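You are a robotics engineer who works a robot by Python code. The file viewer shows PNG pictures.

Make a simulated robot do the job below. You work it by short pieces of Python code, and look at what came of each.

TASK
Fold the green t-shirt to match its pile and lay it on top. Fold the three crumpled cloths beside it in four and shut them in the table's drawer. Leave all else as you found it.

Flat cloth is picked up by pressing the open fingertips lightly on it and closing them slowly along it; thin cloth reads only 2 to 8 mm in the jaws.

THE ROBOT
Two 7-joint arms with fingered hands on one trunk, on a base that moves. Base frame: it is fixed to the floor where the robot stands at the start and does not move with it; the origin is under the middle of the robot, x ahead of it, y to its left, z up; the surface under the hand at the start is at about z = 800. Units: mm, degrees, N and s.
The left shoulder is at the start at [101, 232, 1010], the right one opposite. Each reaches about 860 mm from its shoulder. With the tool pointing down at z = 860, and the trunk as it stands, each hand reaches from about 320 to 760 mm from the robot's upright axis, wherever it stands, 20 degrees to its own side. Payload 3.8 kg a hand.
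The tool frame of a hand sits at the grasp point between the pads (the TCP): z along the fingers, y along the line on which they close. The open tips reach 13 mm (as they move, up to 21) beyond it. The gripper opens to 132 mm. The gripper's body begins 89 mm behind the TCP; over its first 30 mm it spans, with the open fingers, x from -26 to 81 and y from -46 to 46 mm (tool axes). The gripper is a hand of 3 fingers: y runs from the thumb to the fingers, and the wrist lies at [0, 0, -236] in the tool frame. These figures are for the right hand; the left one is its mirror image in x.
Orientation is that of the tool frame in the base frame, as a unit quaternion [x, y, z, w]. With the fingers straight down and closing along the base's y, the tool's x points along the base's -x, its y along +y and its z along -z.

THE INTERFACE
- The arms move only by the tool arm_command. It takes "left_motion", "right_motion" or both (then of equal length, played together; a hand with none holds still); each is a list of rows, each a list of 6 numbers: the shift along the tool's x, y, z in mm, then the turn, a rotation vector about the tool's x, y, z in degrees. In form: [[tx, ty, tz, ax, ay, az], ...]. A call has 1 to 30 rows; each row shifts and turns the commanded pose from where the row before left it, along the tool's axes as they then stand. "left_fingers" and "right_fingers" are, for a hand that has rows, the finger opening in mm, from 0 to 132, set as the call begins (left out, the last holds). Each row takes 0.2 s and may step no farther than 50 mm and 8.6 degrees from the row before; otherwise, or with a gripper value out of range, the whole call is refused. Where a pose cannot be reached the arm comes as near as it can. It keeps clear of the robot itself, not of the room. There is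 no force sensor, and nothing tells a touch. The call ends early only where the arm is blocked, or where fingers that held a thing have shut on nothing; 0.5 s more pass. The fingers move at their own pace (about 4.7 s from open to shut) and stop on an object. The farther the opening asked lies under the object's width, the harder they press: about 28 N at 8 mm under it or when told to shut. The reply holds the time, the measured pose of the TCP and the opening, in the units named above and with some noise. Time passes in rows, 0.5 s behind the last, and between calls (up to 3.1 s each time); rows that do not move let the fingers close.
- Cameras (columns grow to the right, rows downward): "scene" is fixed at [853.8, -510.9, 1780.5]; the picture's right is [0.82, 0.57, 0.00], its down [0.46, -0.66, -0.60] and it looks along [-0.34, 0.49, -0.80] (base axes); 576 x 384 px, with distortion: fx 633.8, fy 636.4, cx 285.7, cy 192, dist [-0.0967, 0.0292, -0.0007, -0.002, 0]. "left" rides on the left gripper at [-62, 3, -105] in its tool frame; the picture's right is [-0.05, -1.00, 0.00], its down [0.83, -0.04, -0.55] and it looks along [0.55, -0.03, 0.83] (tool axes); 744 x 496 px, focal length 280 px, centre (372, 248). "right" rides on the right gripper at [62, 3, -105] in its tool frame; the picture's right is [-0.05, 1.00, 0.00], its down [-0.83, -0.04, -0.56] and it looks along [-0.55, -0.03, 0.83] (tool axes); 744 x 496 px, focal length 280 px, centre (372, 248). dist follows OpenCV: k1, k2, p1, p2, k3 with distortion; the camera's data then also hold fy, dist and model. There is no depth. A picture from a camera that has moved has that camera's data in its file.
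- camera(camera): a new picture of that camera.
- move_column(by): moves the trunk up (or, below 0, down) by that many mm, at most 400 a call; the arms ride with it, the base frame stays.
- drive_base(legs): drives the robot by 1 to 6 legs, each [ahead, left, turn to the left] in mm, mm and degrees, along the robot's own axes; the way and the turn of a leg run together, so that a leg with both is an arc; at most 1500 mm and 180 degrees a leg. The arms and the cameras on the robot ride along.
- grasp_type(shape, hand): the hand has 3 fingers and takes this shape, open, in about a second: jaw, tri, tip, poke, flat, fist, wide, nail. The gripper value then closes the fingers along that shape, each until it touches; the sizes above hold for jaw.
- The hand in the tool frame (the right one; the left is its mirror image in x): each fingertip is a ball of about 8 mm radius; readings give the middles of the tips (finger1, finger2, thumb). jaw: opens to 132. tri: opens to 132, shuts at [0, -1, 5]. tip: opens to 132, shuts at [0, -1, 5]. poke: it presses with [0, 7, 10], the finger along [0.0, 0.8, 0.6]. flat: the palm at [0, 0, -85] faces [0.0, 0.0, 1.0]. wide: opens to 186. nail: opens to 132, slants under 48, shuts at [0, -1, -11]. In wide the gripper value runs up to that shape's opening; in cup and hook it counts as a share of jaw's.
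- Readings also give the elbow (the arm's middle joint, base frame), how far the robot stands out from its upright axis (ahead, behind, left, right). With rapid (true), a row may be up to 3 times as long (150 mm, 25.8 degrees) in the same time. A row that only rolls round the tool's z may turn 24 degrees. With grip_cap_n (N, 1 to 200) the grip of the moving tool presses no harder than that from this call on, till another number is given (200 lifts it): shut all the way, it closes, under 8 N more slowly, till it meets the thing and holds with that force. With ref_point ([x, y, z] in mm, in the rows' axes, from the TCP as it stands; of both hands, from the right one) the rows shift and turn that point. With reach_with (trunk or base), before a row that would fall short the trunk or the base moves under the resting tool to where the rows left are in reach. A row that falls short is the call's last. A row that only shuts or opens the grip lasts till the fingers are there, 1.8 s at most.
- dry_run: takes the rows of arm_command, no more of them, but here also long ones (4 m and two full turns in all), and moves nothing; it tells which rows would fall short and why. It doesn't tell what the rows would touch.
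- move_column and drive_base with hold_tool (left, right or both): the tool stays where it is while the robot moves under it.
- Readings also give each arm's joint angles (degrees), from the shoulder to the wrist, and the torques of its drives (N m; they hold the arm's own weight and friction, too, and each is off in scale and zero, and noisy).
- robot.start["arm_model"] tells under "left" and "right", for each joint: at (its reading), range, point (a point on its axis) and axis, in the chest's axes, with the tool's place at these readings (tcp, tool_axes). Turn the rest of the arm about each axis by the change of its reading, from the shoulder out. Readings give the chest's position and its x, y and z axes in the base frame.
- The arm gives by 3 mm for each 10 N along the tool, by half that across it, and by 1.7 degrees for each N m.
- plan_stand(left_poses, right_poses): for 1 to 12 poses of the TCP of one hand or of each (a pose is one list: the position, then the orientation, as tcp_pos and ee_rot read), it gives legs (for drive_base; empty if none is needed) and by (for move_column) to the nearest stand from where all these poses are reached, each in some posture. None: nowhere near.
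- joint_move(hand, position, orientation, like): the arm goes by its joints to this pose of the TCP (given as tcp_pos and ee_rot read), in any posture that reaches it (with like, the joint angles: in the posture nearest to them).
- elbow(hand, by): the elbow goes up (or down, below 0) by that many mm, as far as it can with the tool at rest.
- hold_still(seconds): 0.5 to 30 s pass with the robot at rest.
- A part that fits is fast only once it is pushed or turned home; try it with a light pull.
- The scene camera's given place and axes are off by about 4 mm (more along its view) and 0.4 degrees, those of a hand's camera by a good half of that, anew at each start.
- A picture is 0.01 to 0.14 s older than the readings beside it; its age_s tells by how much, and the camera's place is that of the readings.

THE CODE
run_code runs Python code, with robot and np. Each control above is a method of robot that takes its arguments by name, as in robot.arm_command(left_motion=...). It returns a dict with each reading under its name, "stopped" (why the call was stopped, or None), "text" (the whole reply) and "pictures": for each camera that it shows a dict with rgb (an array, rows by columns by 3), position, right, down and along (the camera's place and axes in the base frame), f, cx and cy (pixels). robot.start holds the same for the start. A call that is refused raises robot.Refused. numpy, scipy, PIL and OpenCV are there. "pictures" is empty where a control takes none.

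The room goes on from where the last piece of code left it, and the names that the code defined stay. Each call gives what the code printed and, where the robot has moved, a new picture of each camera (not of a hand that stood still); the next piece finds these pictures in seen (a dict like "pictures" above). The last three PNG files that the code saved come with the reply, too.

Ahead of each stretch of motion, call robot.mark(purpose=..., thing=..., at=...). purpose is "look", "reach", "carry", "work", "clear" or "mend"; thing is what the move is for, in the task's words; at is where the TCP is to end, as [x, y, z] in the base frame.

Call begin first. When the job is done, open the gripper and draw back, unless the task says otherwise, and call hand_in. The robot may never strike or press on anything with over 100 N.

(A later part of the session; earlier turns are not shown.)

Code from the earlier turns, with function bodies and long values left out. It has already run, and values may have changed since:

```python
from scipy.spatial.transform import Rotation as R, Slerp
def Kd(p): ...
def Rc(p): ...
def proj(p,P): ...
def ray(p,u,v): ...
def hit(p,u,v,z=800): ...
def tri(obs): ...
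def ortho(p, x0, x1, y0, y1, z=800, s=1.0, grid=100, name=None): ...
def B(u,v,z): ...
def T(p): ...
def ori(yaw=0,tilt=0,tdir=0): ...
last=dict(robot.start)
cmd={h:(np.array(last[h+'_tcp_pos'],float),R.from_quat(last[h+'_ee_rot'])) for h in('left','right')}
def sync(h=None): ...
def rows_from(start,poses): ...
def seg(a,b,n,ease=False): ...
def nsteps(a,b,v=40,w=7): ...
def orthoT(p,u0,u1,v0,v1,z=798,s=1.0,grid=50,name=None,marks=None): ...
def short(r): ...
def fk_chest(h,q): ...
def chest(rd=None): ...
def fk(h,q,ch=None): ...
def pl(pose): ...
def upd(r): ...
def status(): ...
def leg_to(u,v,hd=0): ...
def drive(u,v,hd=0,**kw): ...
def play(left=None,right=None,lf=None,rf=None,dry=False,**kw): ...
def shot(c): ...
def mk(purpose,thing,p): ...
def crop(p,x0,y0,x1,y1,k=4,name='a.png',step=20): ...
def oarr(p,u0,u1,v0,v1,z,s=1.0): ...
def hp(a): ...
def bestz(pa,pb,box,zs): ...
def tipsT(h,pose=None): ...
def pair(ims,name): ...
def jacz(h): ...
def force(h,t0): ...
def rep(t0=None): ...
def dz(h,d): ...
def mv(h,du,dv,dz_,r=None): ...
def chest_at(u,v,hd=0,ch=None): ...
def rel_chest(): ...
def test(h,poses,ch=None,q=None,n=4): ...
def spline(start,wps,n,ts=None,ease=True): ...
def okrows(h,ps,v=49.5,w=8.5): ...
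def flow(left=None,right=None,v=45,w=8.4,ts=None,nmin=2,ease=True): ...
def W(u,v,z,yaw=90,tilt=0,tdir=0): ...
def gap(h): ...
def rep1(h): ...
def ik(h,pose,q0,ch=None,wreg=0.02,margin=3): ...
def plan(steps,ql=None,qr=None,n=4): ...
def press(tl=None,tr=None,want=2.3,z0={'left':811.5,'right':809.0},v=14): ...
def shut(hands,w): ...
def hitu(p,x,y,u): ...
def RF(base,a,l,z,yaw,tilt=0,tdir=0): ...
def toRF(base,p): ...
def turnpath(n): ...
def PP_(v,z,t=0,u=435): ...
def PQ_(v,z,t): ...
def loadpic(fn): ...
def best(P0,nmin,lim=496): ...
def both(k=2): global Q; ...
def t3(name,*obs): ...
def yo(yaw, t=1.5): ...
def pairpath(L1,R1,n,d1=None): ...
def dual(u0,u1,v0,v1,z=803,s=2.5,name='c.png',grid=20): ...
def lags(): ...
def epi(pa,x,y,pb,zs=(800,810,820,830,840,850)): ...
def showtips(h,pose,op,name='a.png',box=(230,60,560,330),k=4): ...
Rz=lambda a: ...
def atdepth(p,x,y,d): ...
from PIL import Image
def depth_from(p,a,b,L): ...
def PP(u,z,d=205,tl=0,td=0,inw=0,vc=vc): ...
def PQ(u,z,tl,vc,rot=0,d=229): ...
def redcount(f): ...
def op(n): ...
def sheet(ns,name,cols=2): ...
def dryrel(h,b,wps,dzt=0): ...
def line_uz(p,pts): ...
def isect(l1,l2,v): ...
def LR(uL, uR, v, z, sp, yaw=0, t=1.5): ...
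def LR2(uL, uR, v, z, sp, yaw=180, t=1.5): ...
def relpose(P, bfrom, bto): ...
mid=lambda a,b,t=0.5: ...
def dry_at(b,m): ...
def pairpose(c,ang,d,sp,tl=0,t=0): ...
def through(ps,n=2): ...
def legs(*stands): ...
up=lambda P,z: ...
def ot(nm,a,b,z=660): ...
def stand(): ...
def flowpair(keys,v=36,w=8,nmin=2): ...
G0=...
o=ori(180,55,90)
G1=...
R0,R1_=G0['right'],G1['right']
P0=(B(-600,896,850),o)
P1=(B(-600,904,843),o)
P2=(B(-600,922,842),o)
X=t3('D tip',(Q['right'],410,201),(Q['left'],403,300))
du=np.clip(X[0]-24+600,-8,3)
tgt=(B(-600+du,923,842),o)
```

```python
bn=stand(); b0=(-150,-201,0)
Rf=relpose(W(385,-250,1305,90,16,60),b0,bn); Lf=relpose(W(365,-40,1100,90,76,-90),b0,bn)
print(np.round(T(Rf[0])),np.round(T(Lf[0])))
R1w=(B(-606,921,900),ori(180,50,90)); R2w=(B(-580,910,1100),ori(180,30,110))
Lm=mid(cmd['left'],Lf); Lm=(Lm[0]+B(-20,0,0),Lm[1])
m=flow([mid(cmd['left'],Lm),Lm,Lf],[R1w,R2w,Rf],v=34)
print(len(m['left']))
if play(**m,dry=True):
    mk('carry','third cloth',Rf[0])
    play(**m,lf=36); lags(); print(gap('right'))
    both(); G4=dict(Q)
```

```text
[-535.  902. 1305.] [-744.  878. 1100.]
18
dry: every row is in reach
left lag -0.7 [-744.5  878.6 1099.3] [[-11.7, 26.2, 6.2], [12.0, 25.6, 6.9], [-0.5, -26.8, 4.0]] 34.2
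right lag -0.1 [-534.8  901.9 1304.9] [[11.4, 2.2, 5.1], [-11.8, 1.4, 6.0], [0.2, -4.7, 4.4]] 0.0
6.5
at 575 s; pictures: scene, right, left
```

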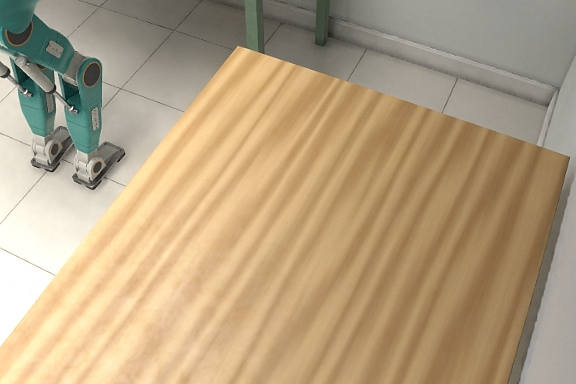

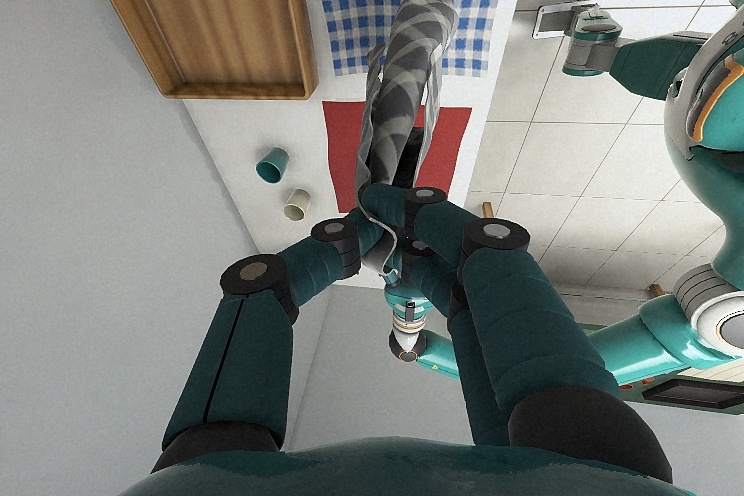

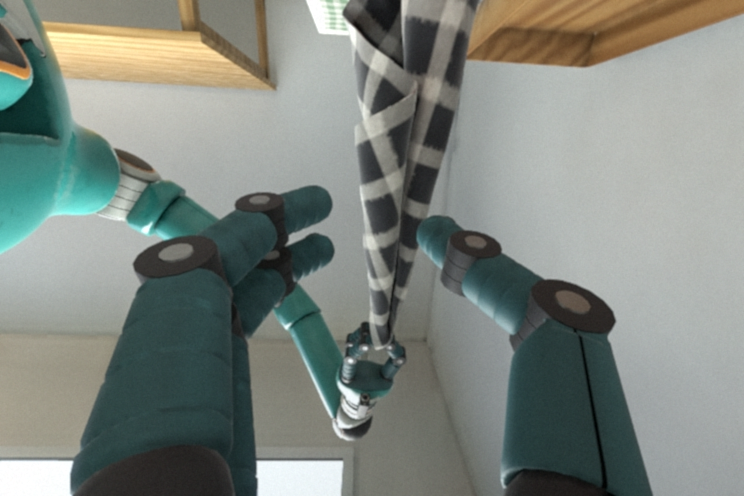

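```python
mk('carry','third cloth',B(250,-250,1305))
lg=legs((-540,130,70),(-290,-201,0)); print(np.round(lg))
r=upd(robot.drive_base(legs=lg)); sync(); print(r['stopped']); status()
```

```text
[[-229.  -73.  -21.]
 [  16. -441.  -70.]]
None
t 580.8 base uv [-296.6 -197.7] hd -1.7 chest [-274. -199. 1129.] travel [-426.0, 56.0]
left tcpT [ 220.5  -50.5 1099.8] cmd [ 220.5  -50.5 1099.8] w 34.2 q [ 87.  84. -64.  92.  -9.  62.   5.]
right tcpT [ 233.4 -260.9 1304.9] cmd [ 233.4 -260.9 1304.9] w 0.0 q [144.  41. -69.  47. -67. 110.  49.]
at 581 s; pictures: scene, right, left
```

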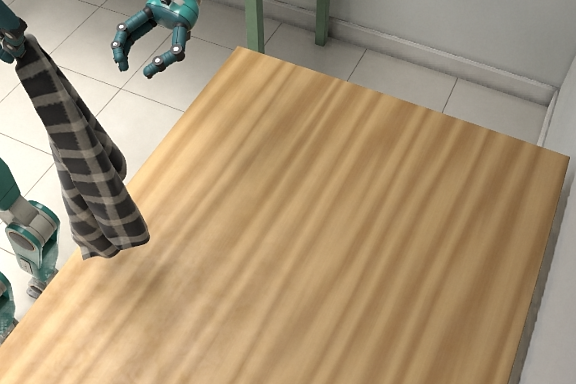

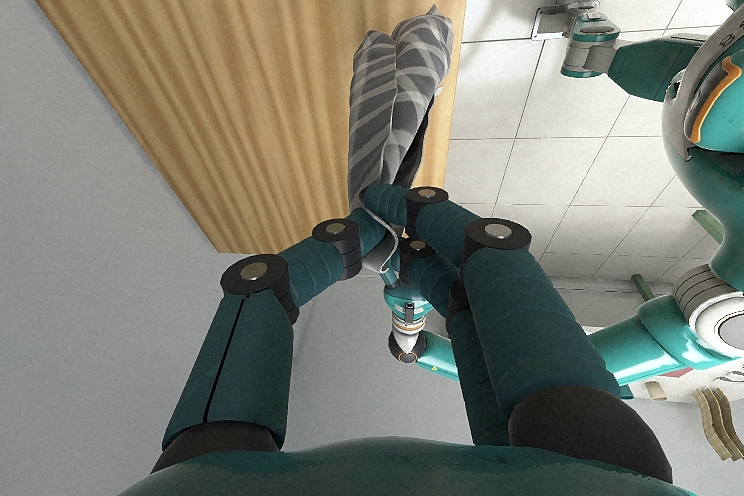

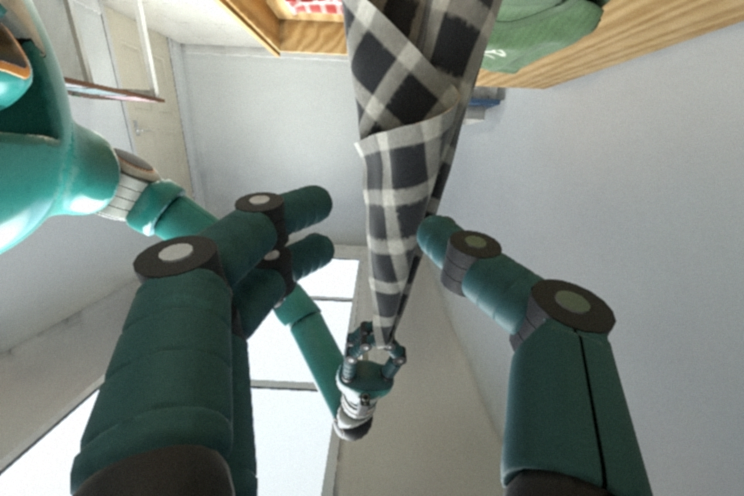

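```python
both(); H0=dict(Q); H0['scene']=shot('scene'); print(last['time'])
pair([crop(Q['left'],300,0,520,360,k=3,name=None,step=10),crop(H0['scene'],0,0,220,360,k=3,name=None,step=10),crop(Q['right'],300,0,480,360,k=3,name=None,step=10)],'k1.png')
```

```text
580.8
at 584 s; pictures: k1.png
```

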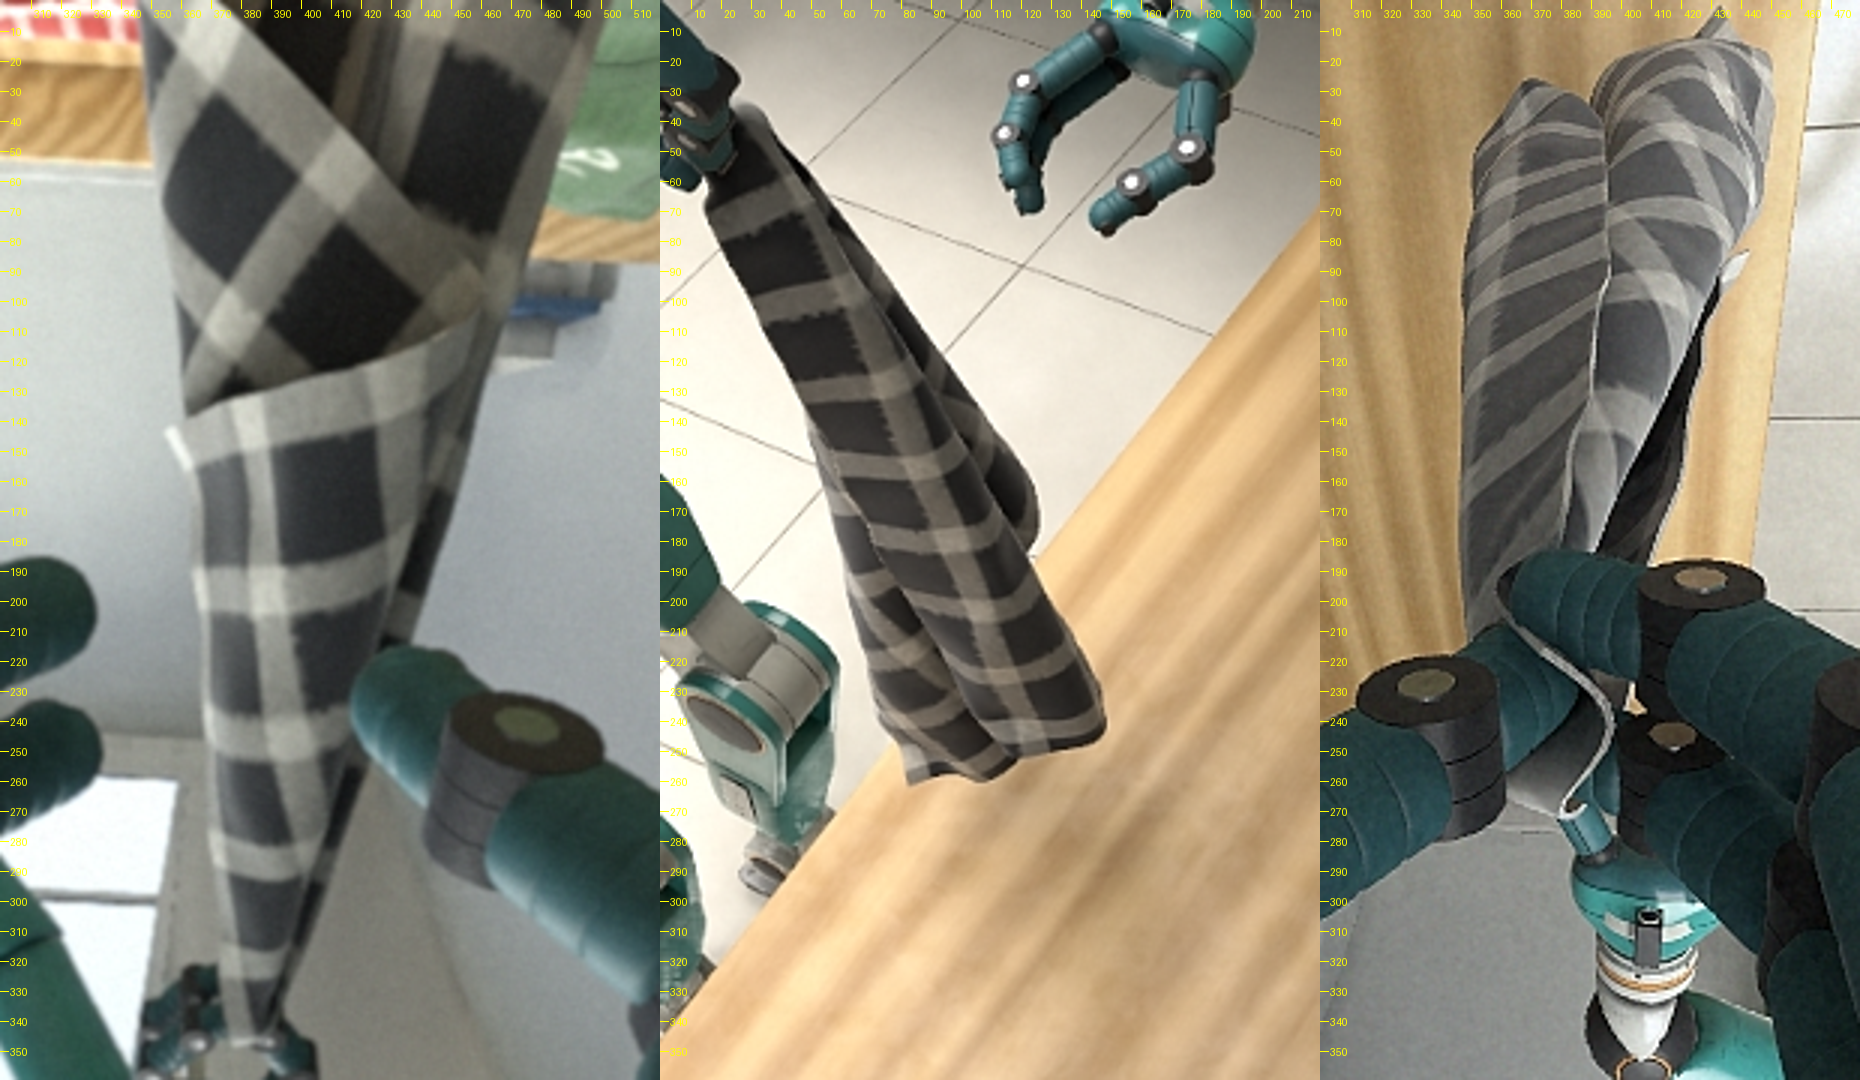

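```python
Lq,Rq,S=H0['left'],H0['right'],H0['scene']
print(T(Lq['position']))
t3('corner',(Lq,355,143),(Rq,443,84))
t3('corner b',(Lq,362,156),(Rq,436,94))
t3('hem up1',(Lq,365,200),(Rq,424,125))
t3('fold',(Lq,461,98),(S,123,180))
for nm,x,y in (('band1',380,132),('band2',422,119),('fold',458,102),('rear a',432,66),('rear b',385,15),('rear cross',372,105),('rear cross2',408,58)):
    print(nm,[np.round(T(atdepth(Lq,x,y,d))).tolist() for d in (240,270,300)])
crop(Rq,395,60,465,190,k=9,name='k1.png',step=10)
```

```text
[ 220.57350216   65.27411542 1065.6       ]
corner [ 194.5 -241.  1060.1] [[-2.9, 0.1], [-2.8, -0.1]]
corner b [ 202.  -235.9 1072.2] [[-3.3, 0.1], [-3.3, -0.1]]
hem up1 [ 210.5 -222.9 1114.6] [[-0.3, -0.0], [-0.3, 0.0]]
fold [ 287.3 -216.5 1020.3] [[-6.6, 2.8], [3.7, 1.3]]
band1 [[222.0, -194.0, 1051.0], [222.0, -227.0, 1049.0], [222.0, -259.0, 1047.0]]
band2 [[257.0, -198.0, 1038.0], [262.0, -231.0, 1035.0], [267.0, -264.0, 1032.0]]
fold [[287.0, -204.0, 1023.0], [296.0, -237.0, 1018.0], [304.0, -271.0, 1012.0]]
rear a [[263.0, -214.0, 995.0], [269.0, -248.0, 986.0], [274.0, -283.0, 977.0]]
rear b [[221.0, -227.0, 956.0], [221.0, -264.0, 942.0], [221.0, -300.0, 929.0]]
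rear cross [[214.0, -202.0, 1029.0], [213.0, -235.0, 1025.0], [212.0, -268.0, 1020.0]]
rear cross2 [[243.0, -216.0, 990.0], [245.0, -251.0, 980.0], [248.0, -286.0, 971.0]]
at 584 s; pictures: k1.png
```

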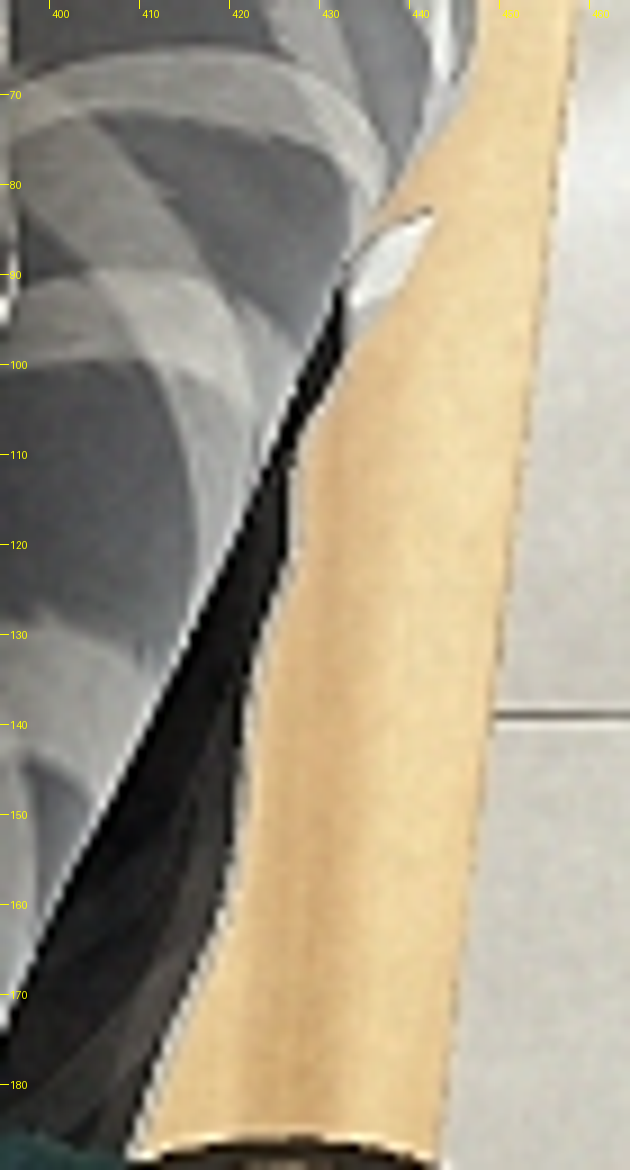

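```python
import inspect
status()
```

```text
t 580.8 base uv [-296.6 -197.7] hd -1.7 chest [-274. -199. 1129.] travel [-426.0, 56.0]
left tcpT [ 220.5  -50.5 1099.8] cmd [ 220.5  -50.5 1099.8] w 34.2 q [ 87.  84. -64.  92.  -9.  62.   5.]
right tcpT [ 233.4 -260.9 1304.9] cmd [ 233.4 -260.9 1304.9] w 0.0 q [144.  41. -69.  47. -67. 110.  49.]
at 584 s; pictures: none, as the robot has not moved
```

```python
both(); S=shot('scene')
Image.fromarray(Q['left']['rgb']).resize((1488,992),Image.BICUBIC).save('a.png')
Image.fromarray(Q['right']['rgb']).resize((1488,992),Image.BICUBIC).save('b.png')
Image.fromarray(S['rgb']).resize((1152,768),Image.BICUBIC).save('c.png')
for c in Q: print(c,np.round(T(Q[c]['position'])),[np.round(T(Q[c][k]),2) for k in('right','down','along')])
print(np.round(T(S['position'])))
```

```text
left [ 221.   65. 1066.] [array([ 1.  , -0.02, -0.05]), array([0.06, 0.33, 0.94]), array([ 0.  , -0.94,  0.33])]
right [ 214. -347. 1390.] [array([-0.99,  0.1 , -0.13]), array([-0.03,  0.67,  0.74]), array([ 0.16,  0.73, -0.66])]
[ 761. -641. 1780.]
at 586 s; pictures: a.png, b.png, c.png
```

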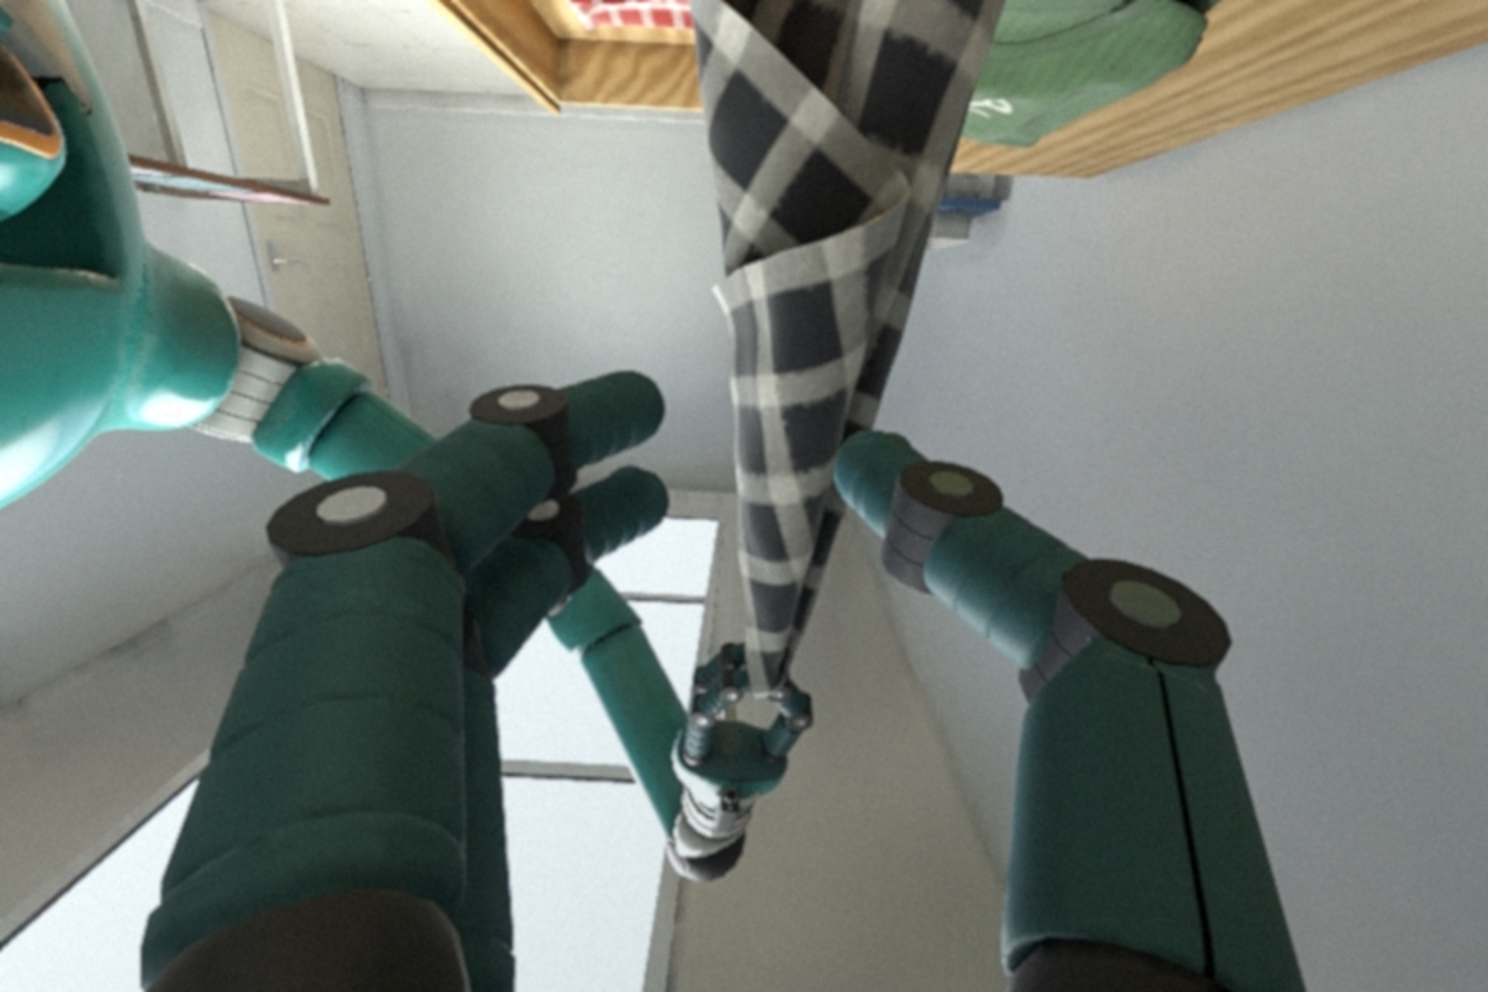

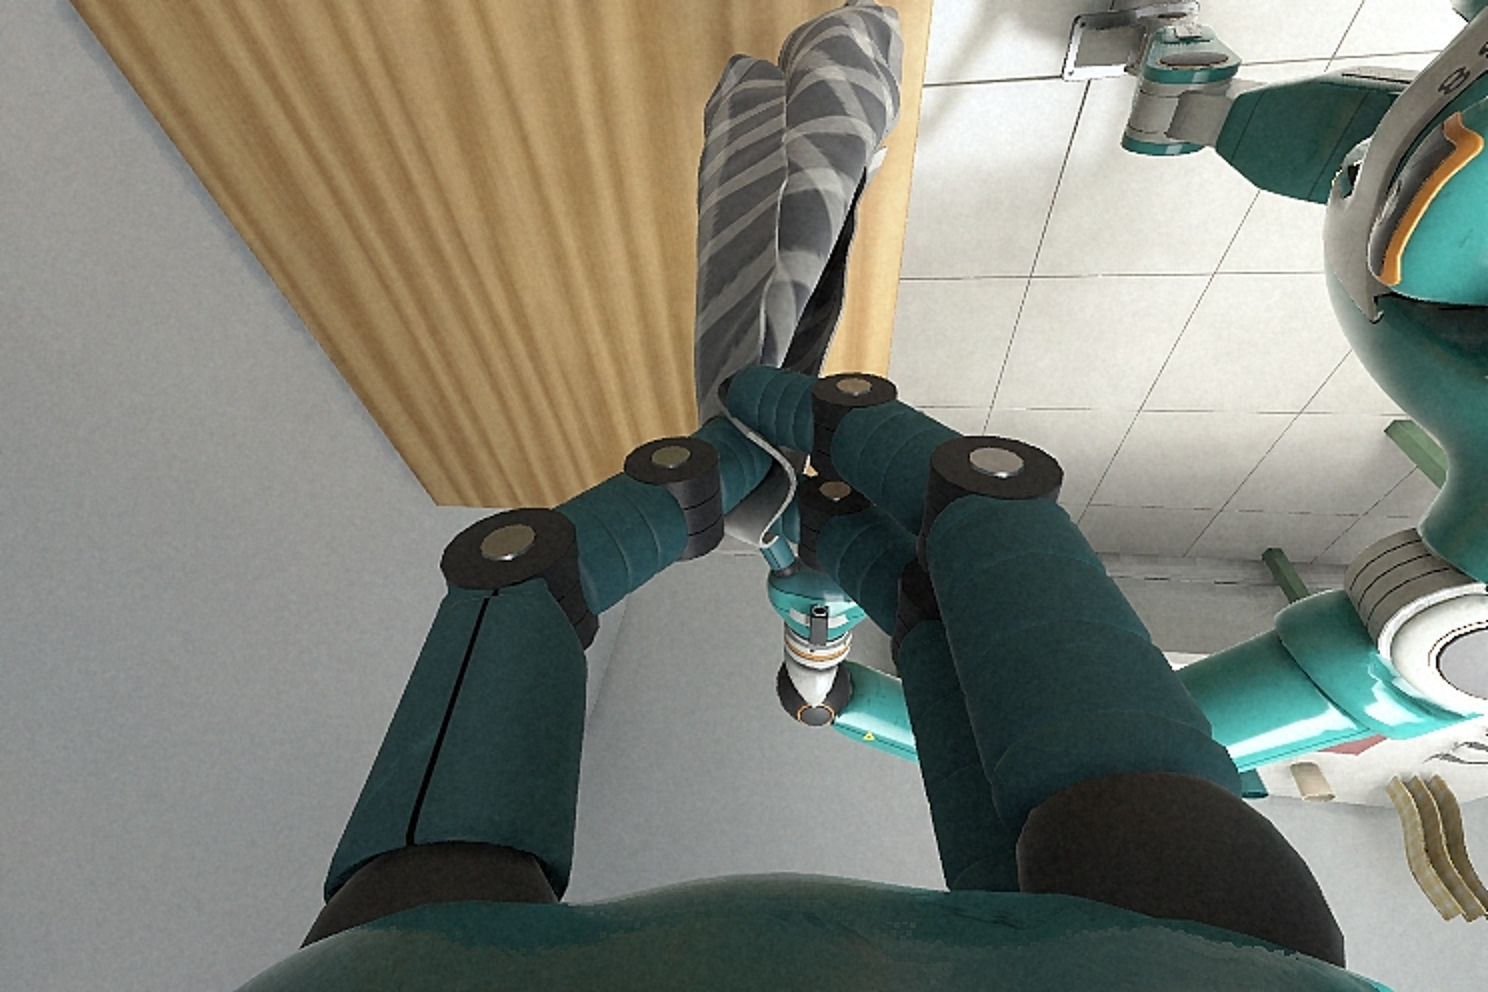

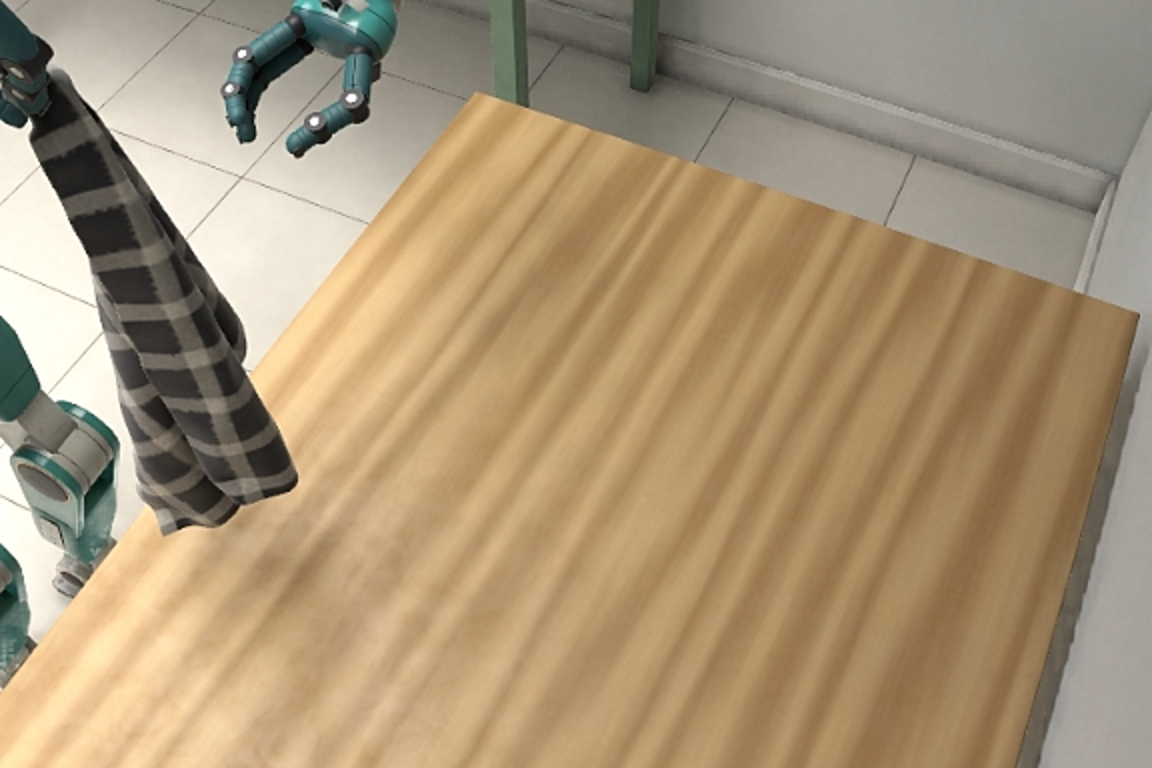

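```python
H1=dict(Q); H1['scene']=S
a=crop(Q['left'],320,60,480,360,k=4,name=None,step=10)
b=crop(Q['right'],340,0,470,300,k=4,name=None,step=10)
pair([a,b],'a.png')
crop(S,0,20,170,280,k=5,name='b.png',step=10)
```

```text
at 586 s; pictures: a.png, b.png
```

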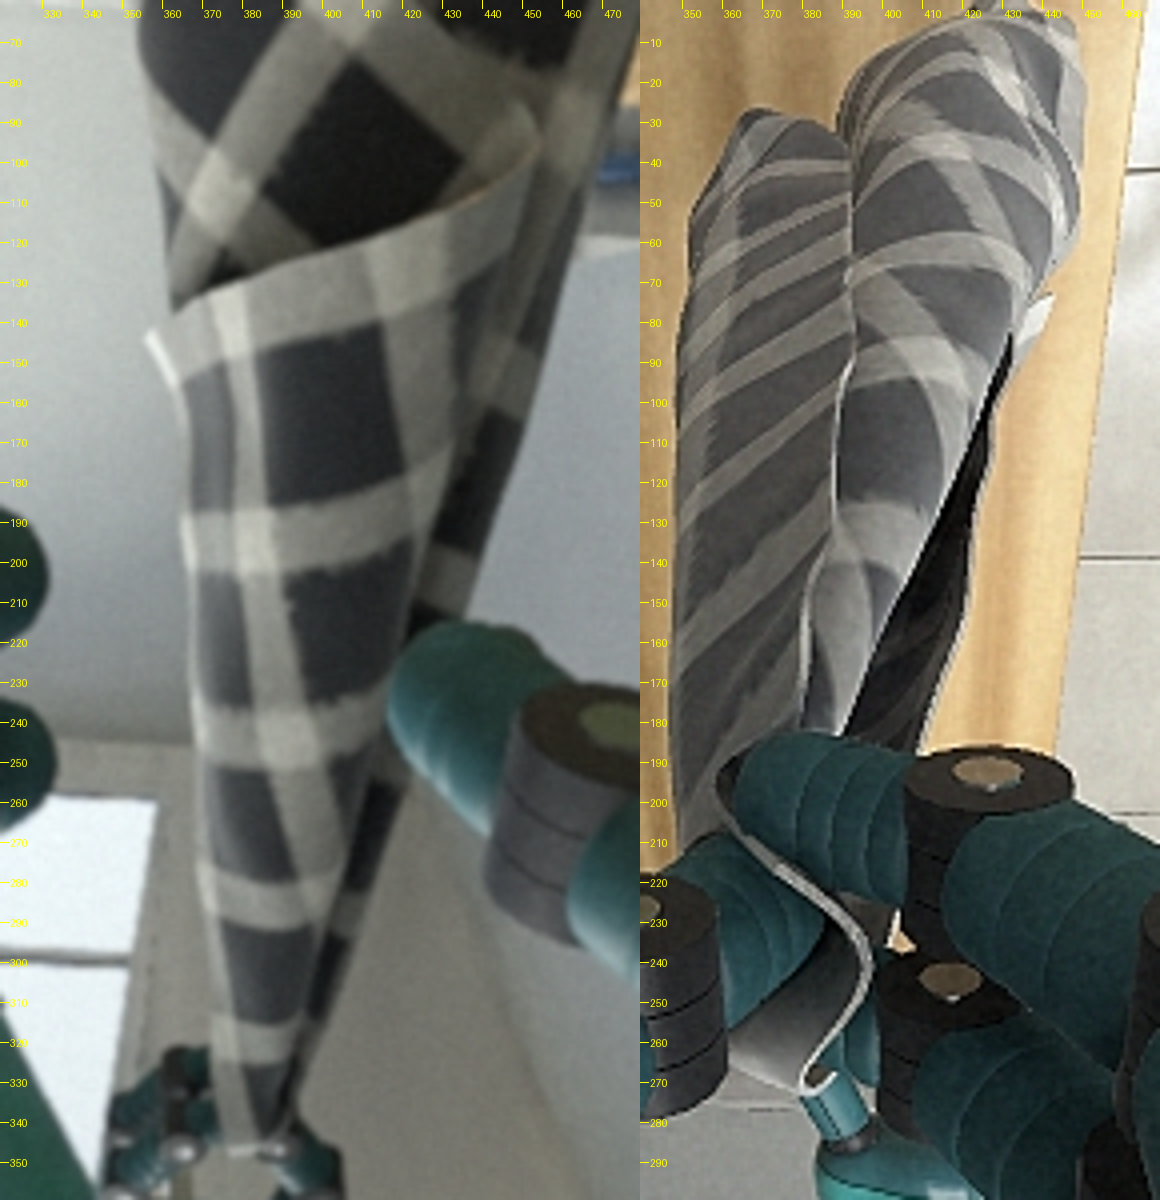

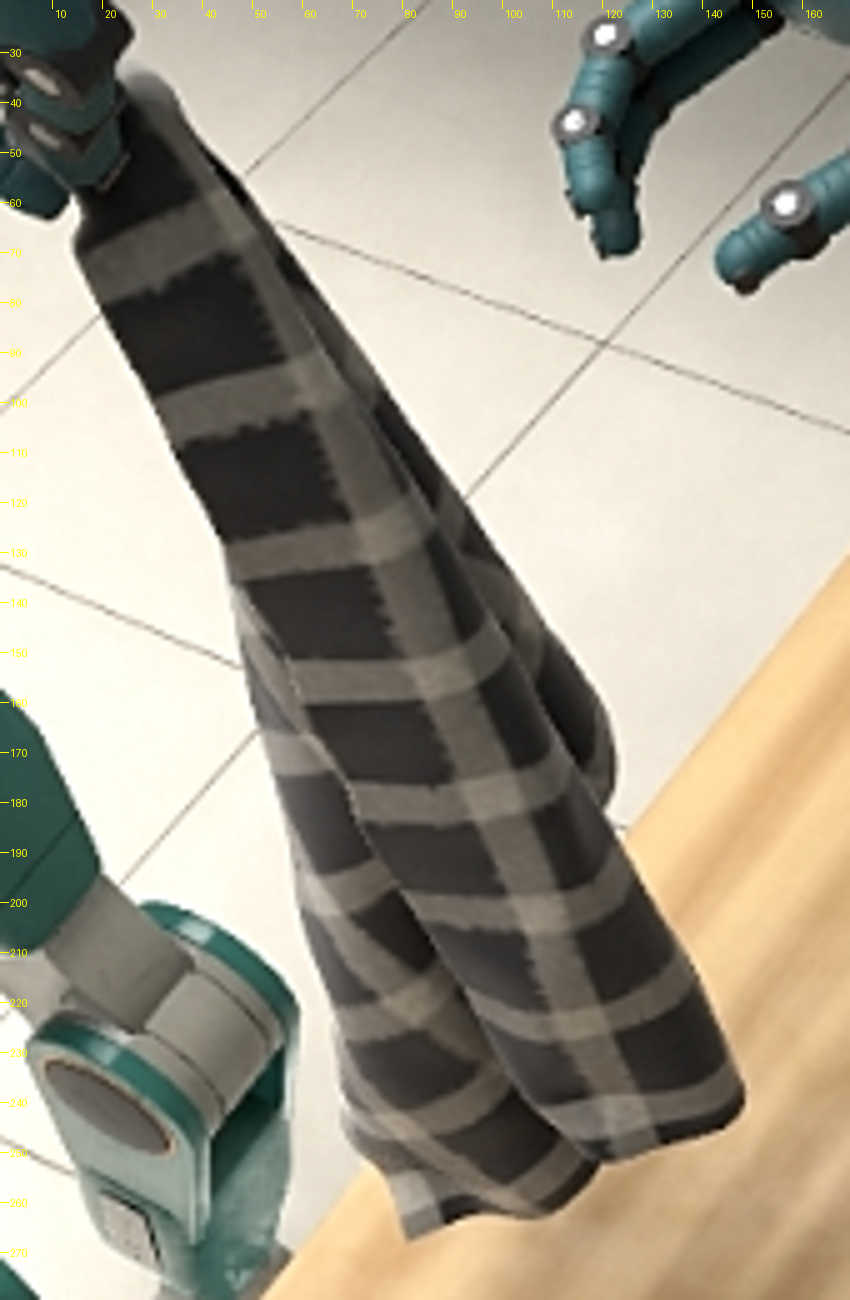

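```python
def curvematch(pa,pts,pb,curve):
    C=np.array(curve,float); t=np.r_[0,np.cumsum(np.linalg.norm(np.diff(C,axis=0),axis=1))]
    tt=np.linspace(0,t[-1],200); CC=np.c_[np.interp(tt,t,C[:,0]),np.interp(tt,t,C[:,1])]
    for x,y in pts:
        best=[]
        for c in CC:
            X,res=tri([(pa,x,y),(pb,*c)]); best.append((sum(np.abs(r).sum() for r in res),T(X),c))
        best.sort(key=lambda b:b[0]); print((x,y),np.round(best[0][1]),np.round(best[0][2]),round(best[0][0],1))
curvematch(Q['left'],[(357,142),(362,155),(364,170),(362,195),(365,220),(365,245),(367,285),(370,320)],Q['right'],[(440,73),(434,87),(428,95),(425,112),(420,135),(420,152),(415,168),(409,187),(402,236)])
print('panel2 silhouette rays in right camera at z:')
for x,y in [(446,55),(437,68),(430,84),(420,108),(410,135),(398,158),(389,182)]:
    print((x,y),[np.round(T(hit(Q['right'],x,y,z))[:2]).tolist() for z in (1000,1050,1100,1150,1200)])
print('scene silhouette')
for x,y in [(44,128),(50,160),(56,185),(60,205),(67,225),(68,243),(81,267)]:
    print((x,y),[np.round(hitu(S,x,y,u)).tolist() for u in (195,210,225)])
```

```text
(357, 142) [ 199. -241. 1059.] [435.  84.] 0.0
(362, 155) [ 205. -236. 1071.] [429.  93.] 0.2
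(364, 170) [ 208. -232. 1085.] [427. 103.] 0.0
(362, 195) [ 206. -252. 1114.] [430.  93.] 0.0
(365, 220) [ 211. -240. 1140.] [424. 119.] 0.0
(365, 245) [ 212. -250. 1173.] [422. 124.] 0.0
(367, 285) [ 217. -239. 1219.] [414. 171.] 0.0
(370, 320) [ 223. -218. 1255.] [403. 228.] 0.1
panel2 silhouette rays in right camera at z:
(446, 55) [[187.0, -252.0], [190.0, -264.0], [194.0, -276.0], [197.0, -288.0], [201.0, -300.0]]
(437, 68) [[196.0, -239.0], [198.0, -253.0], [201.0, -267.0], [203.0, -281.0], [205.0, -294.0]]
(430, 84) [[203.0, -222.0], [205.0, -238.0], [206.0, -254.0], [207.0, -270.0], [209.0, -286.0]]
(420, 108) [[215.0, -194.0], [215.0, -214.0], [215.0, -233.0], [215.0, -253.0], [214.0, -272.0]]
(410, 135) [[228.0, -158.0], [226.0, -182.0], [224.0, -206.0], [223.0, -231.0], [221.0, -255.0]]
(398, 158) [[246.0, -122.0], [242.0, -151.0], [238.0, -180.0], [234.0, -209.0], [230.0, -237.0]]
(389, 182) [[262.0, -79.0], [256.0, -113.0], [250.0, -148.0], [244.0, -182.0], [237.0, -216.0]]
scene silhouette
(44, 128) [[195.0, -250.0, 1129.0], [210.0, -260.0, 1146.0], [225.0, -270.0, 1164.0]]
(50, 160) [[195.0, -262.0, 1073.0], [210.0, -272.0, 1091.0], [225.0, -282.0, 1110.0]]
(56, 185) [[195.0, -271.0, 1023.0], [210.0, -281.0, 1043.0], [225.0, -291.0, 1063.0]]
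(60, 205) [[195.0, -280.0, 982.0], [210.0, -290.0, 1003.0], [225.0, -299.0, 1024.0]]
(67, 225) [[195.0, -285.0, 932.0], [210.0, -294.0, 955.0], [225.0, -304.0, 977.0]]
(68, 243) [[195.0, -298.0, 897.0], [210.0, -307.0, 920.0], [225.0, -316.0, 944.0]]
(81, 267) [[195.0, -297.0, 816.0], [210.0, -306.0, 842.0], [225.0, -315.0, 867.0]]
at 586 s; pictures: none, as the robot has not moved
```

```python
print([ (j['range']) for j in robot.start['arm_model']['right']['joints']] if 'joints' in robot.start['arm_model']['right'] else robot.start['arm_model']['right'])
def rz(a): return R.from_euler('z',a,degrees=True)
for a in (-45,-60,-75):
    R1=(B(245,-261,1305),rz(a)*cmd['right'][1])
    print(a); play(right=seg(cmd['right'],R1,10),dry=True)
for a in (40,55,70):
    d=np.radians(-92+a); p=np.array([235,-218,1085.])-90*np.array([np.cos(d),np.sin(d),-0.2])
    L1=(B(*p),rz(a)*cmd['left'][1]); L2=(B(240,-222,1075),rz(a)*cmd['left'][1])
    print(a,np.round(p)); play(left=seg(cmd['left'],L1,10)+seg(L1,L2,3),dry=True)
```

```text
{'at': [146.38, 73.06, -91.82, 91.69, -64.86, 97.28, 139.68], 'range': [[-66.0, 170.0], [-23.0, 147.0], [-147.0, 147.0], [2.0, 144.0], [-164.0, 164.0], [-115.0, 115.0], [-172.0, 172.0]], 'point': [[20.0, -173.9, 0.0], [31.3, -231.9, 35.7], [61.3, -295.0, 102.5], [145.8, -420.6, 272.5], [200.7, -367.6, 336.7], [296.8, -215.2, 428.8], [326.4, -215.0, 382.4]], 'axis': [[0.0, -0.9553, 0.2955], [0.8327, -0.1636, -0.529], [0.3107, -0.6528, 0.6909], [-0.8177, 0.1871, 0.5444], [0.4753, 0.753, 0.4551], [-0.6414, 0.6506, -0.4066], [0.5371, 0.0024, -0.8435]], 'slides': [False, False, False, False, False, False, False], 'tcp': [423.8, -214.6, 229.4], 'tool_axes': [[-0.8435, 0.0046, -0.5371], [0.0026, 1.0, 0.0045], [0.5371, 0.0024, -0.8435]]}
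-45
dry: every row is in reach
-60
dry: every row is in reach
-75
dry: every row is in reach
40 [ 180. -147. 1103.]
dry: every row is in reach
55 [ 163. -164. 1103.]
dry: left hand would fall short: row 9, 10 (row 9: joint 3, 4 at its end (1 is at the shoulder); short by 12.0 mm and 5.0 degrees; another posture of the arm reaches the last pose; with reach_with the robot looks for a place from which the rows are in reach)
70 [ 152. -184. 1103.]
dry: left hand would fall short: row 7, 8, 9, 10 (row 7: joint 3, 4 at its end (1 is at the shoulder); short by 9.0 mm and 4.0 degrees; another posture of the arm reaches the last pose; with reach_with the robot looks for a place from which the rows are in reach)
at 586 s; pictures: scene
```

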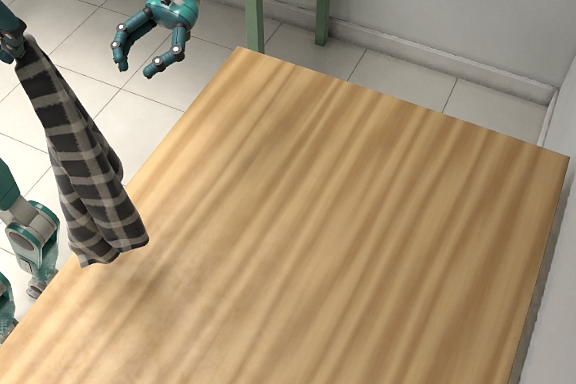

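```python
R1=(B(245,-261,1305),rz(-75)*cmd['right'][1])
L1=(B(203,-150,1098),rz(38)*cmd['left'][1])
mk('reach','second corner of the dark cloth',L1[0])
m={'left':seg(cmd['left'],L1,14,ease=True),'right':seg(cmd['right'],R1,14,ease=True)}
if play(**m,dry=True): play(**m)
status()
```

```text
dry: every row is in reach
t 588.9 base uv [-296.6 -197.9] hd -1.8 chest [-274. -200. 1129.] travel [-426.0, 56.0]
left tcpT [ 202.8 -150.8 1097.9] cmd [ 203. -150. 1098.] w 34.2 q [ 131.   87. -114.  135.  -15.  -17.   30.]
right tcpT [ 245.1 -261.8 1304.5] cmd [ 245. -261. 1305.] w 0.0 q [151.  33. -82.  43. -74. 112. 119.]
at 589 s; pictures: scene, right, left
```

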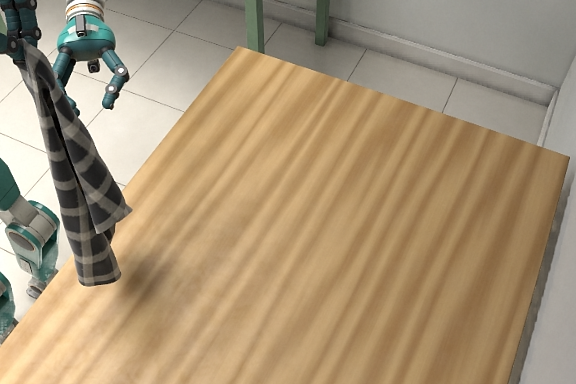

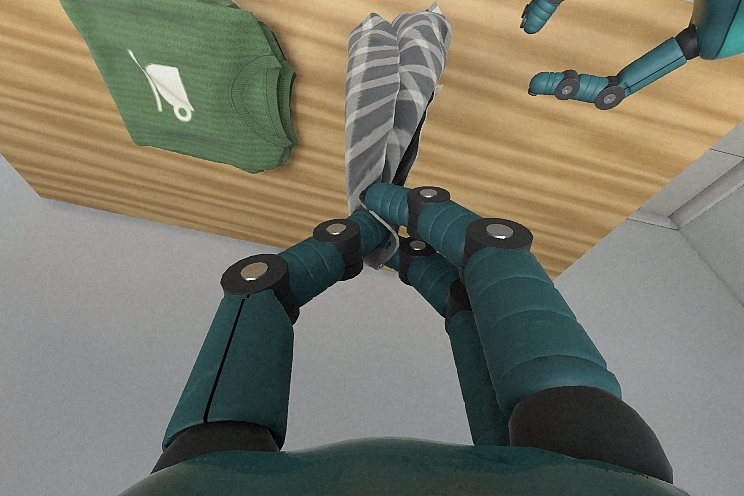

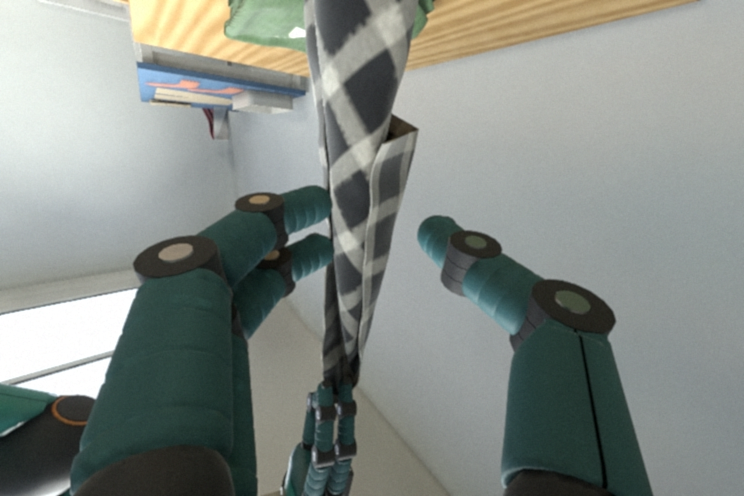

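```python
both(); S=shot('scene'); H2=dict(Q); H2['scene']=S
a=crop(Q['left'],290,70,450,390,k=4,name=None,step=10)
b=crop(Q['right'],340,0,470,300,k=4,name=None,step=10)
pair([a,b],'a.png')
crop(S,0,20,170,300,k=4,name='b.png',step=10)
for c in Q: print(c,np.round(T(Q[c]['position'])),[np.round(T(Q[c][k]),2) for k in('right','down','along')])
```

```text
left [ 131.  -59. 1064.] [array([ 0.8 ,  0.6 , -0.05]), array([-0.16,  0.29,  0.94]), array([ 0.58, -0.74,  0.33])]
right [ 158. -266. 1390.] [array([-0.16,  0.98, -0.12]), array([0.64, 0.2 , 0.74]), array([ 0.75,  0.04, -0.66])]
at 590 s; pictures: a.png, b.png
```

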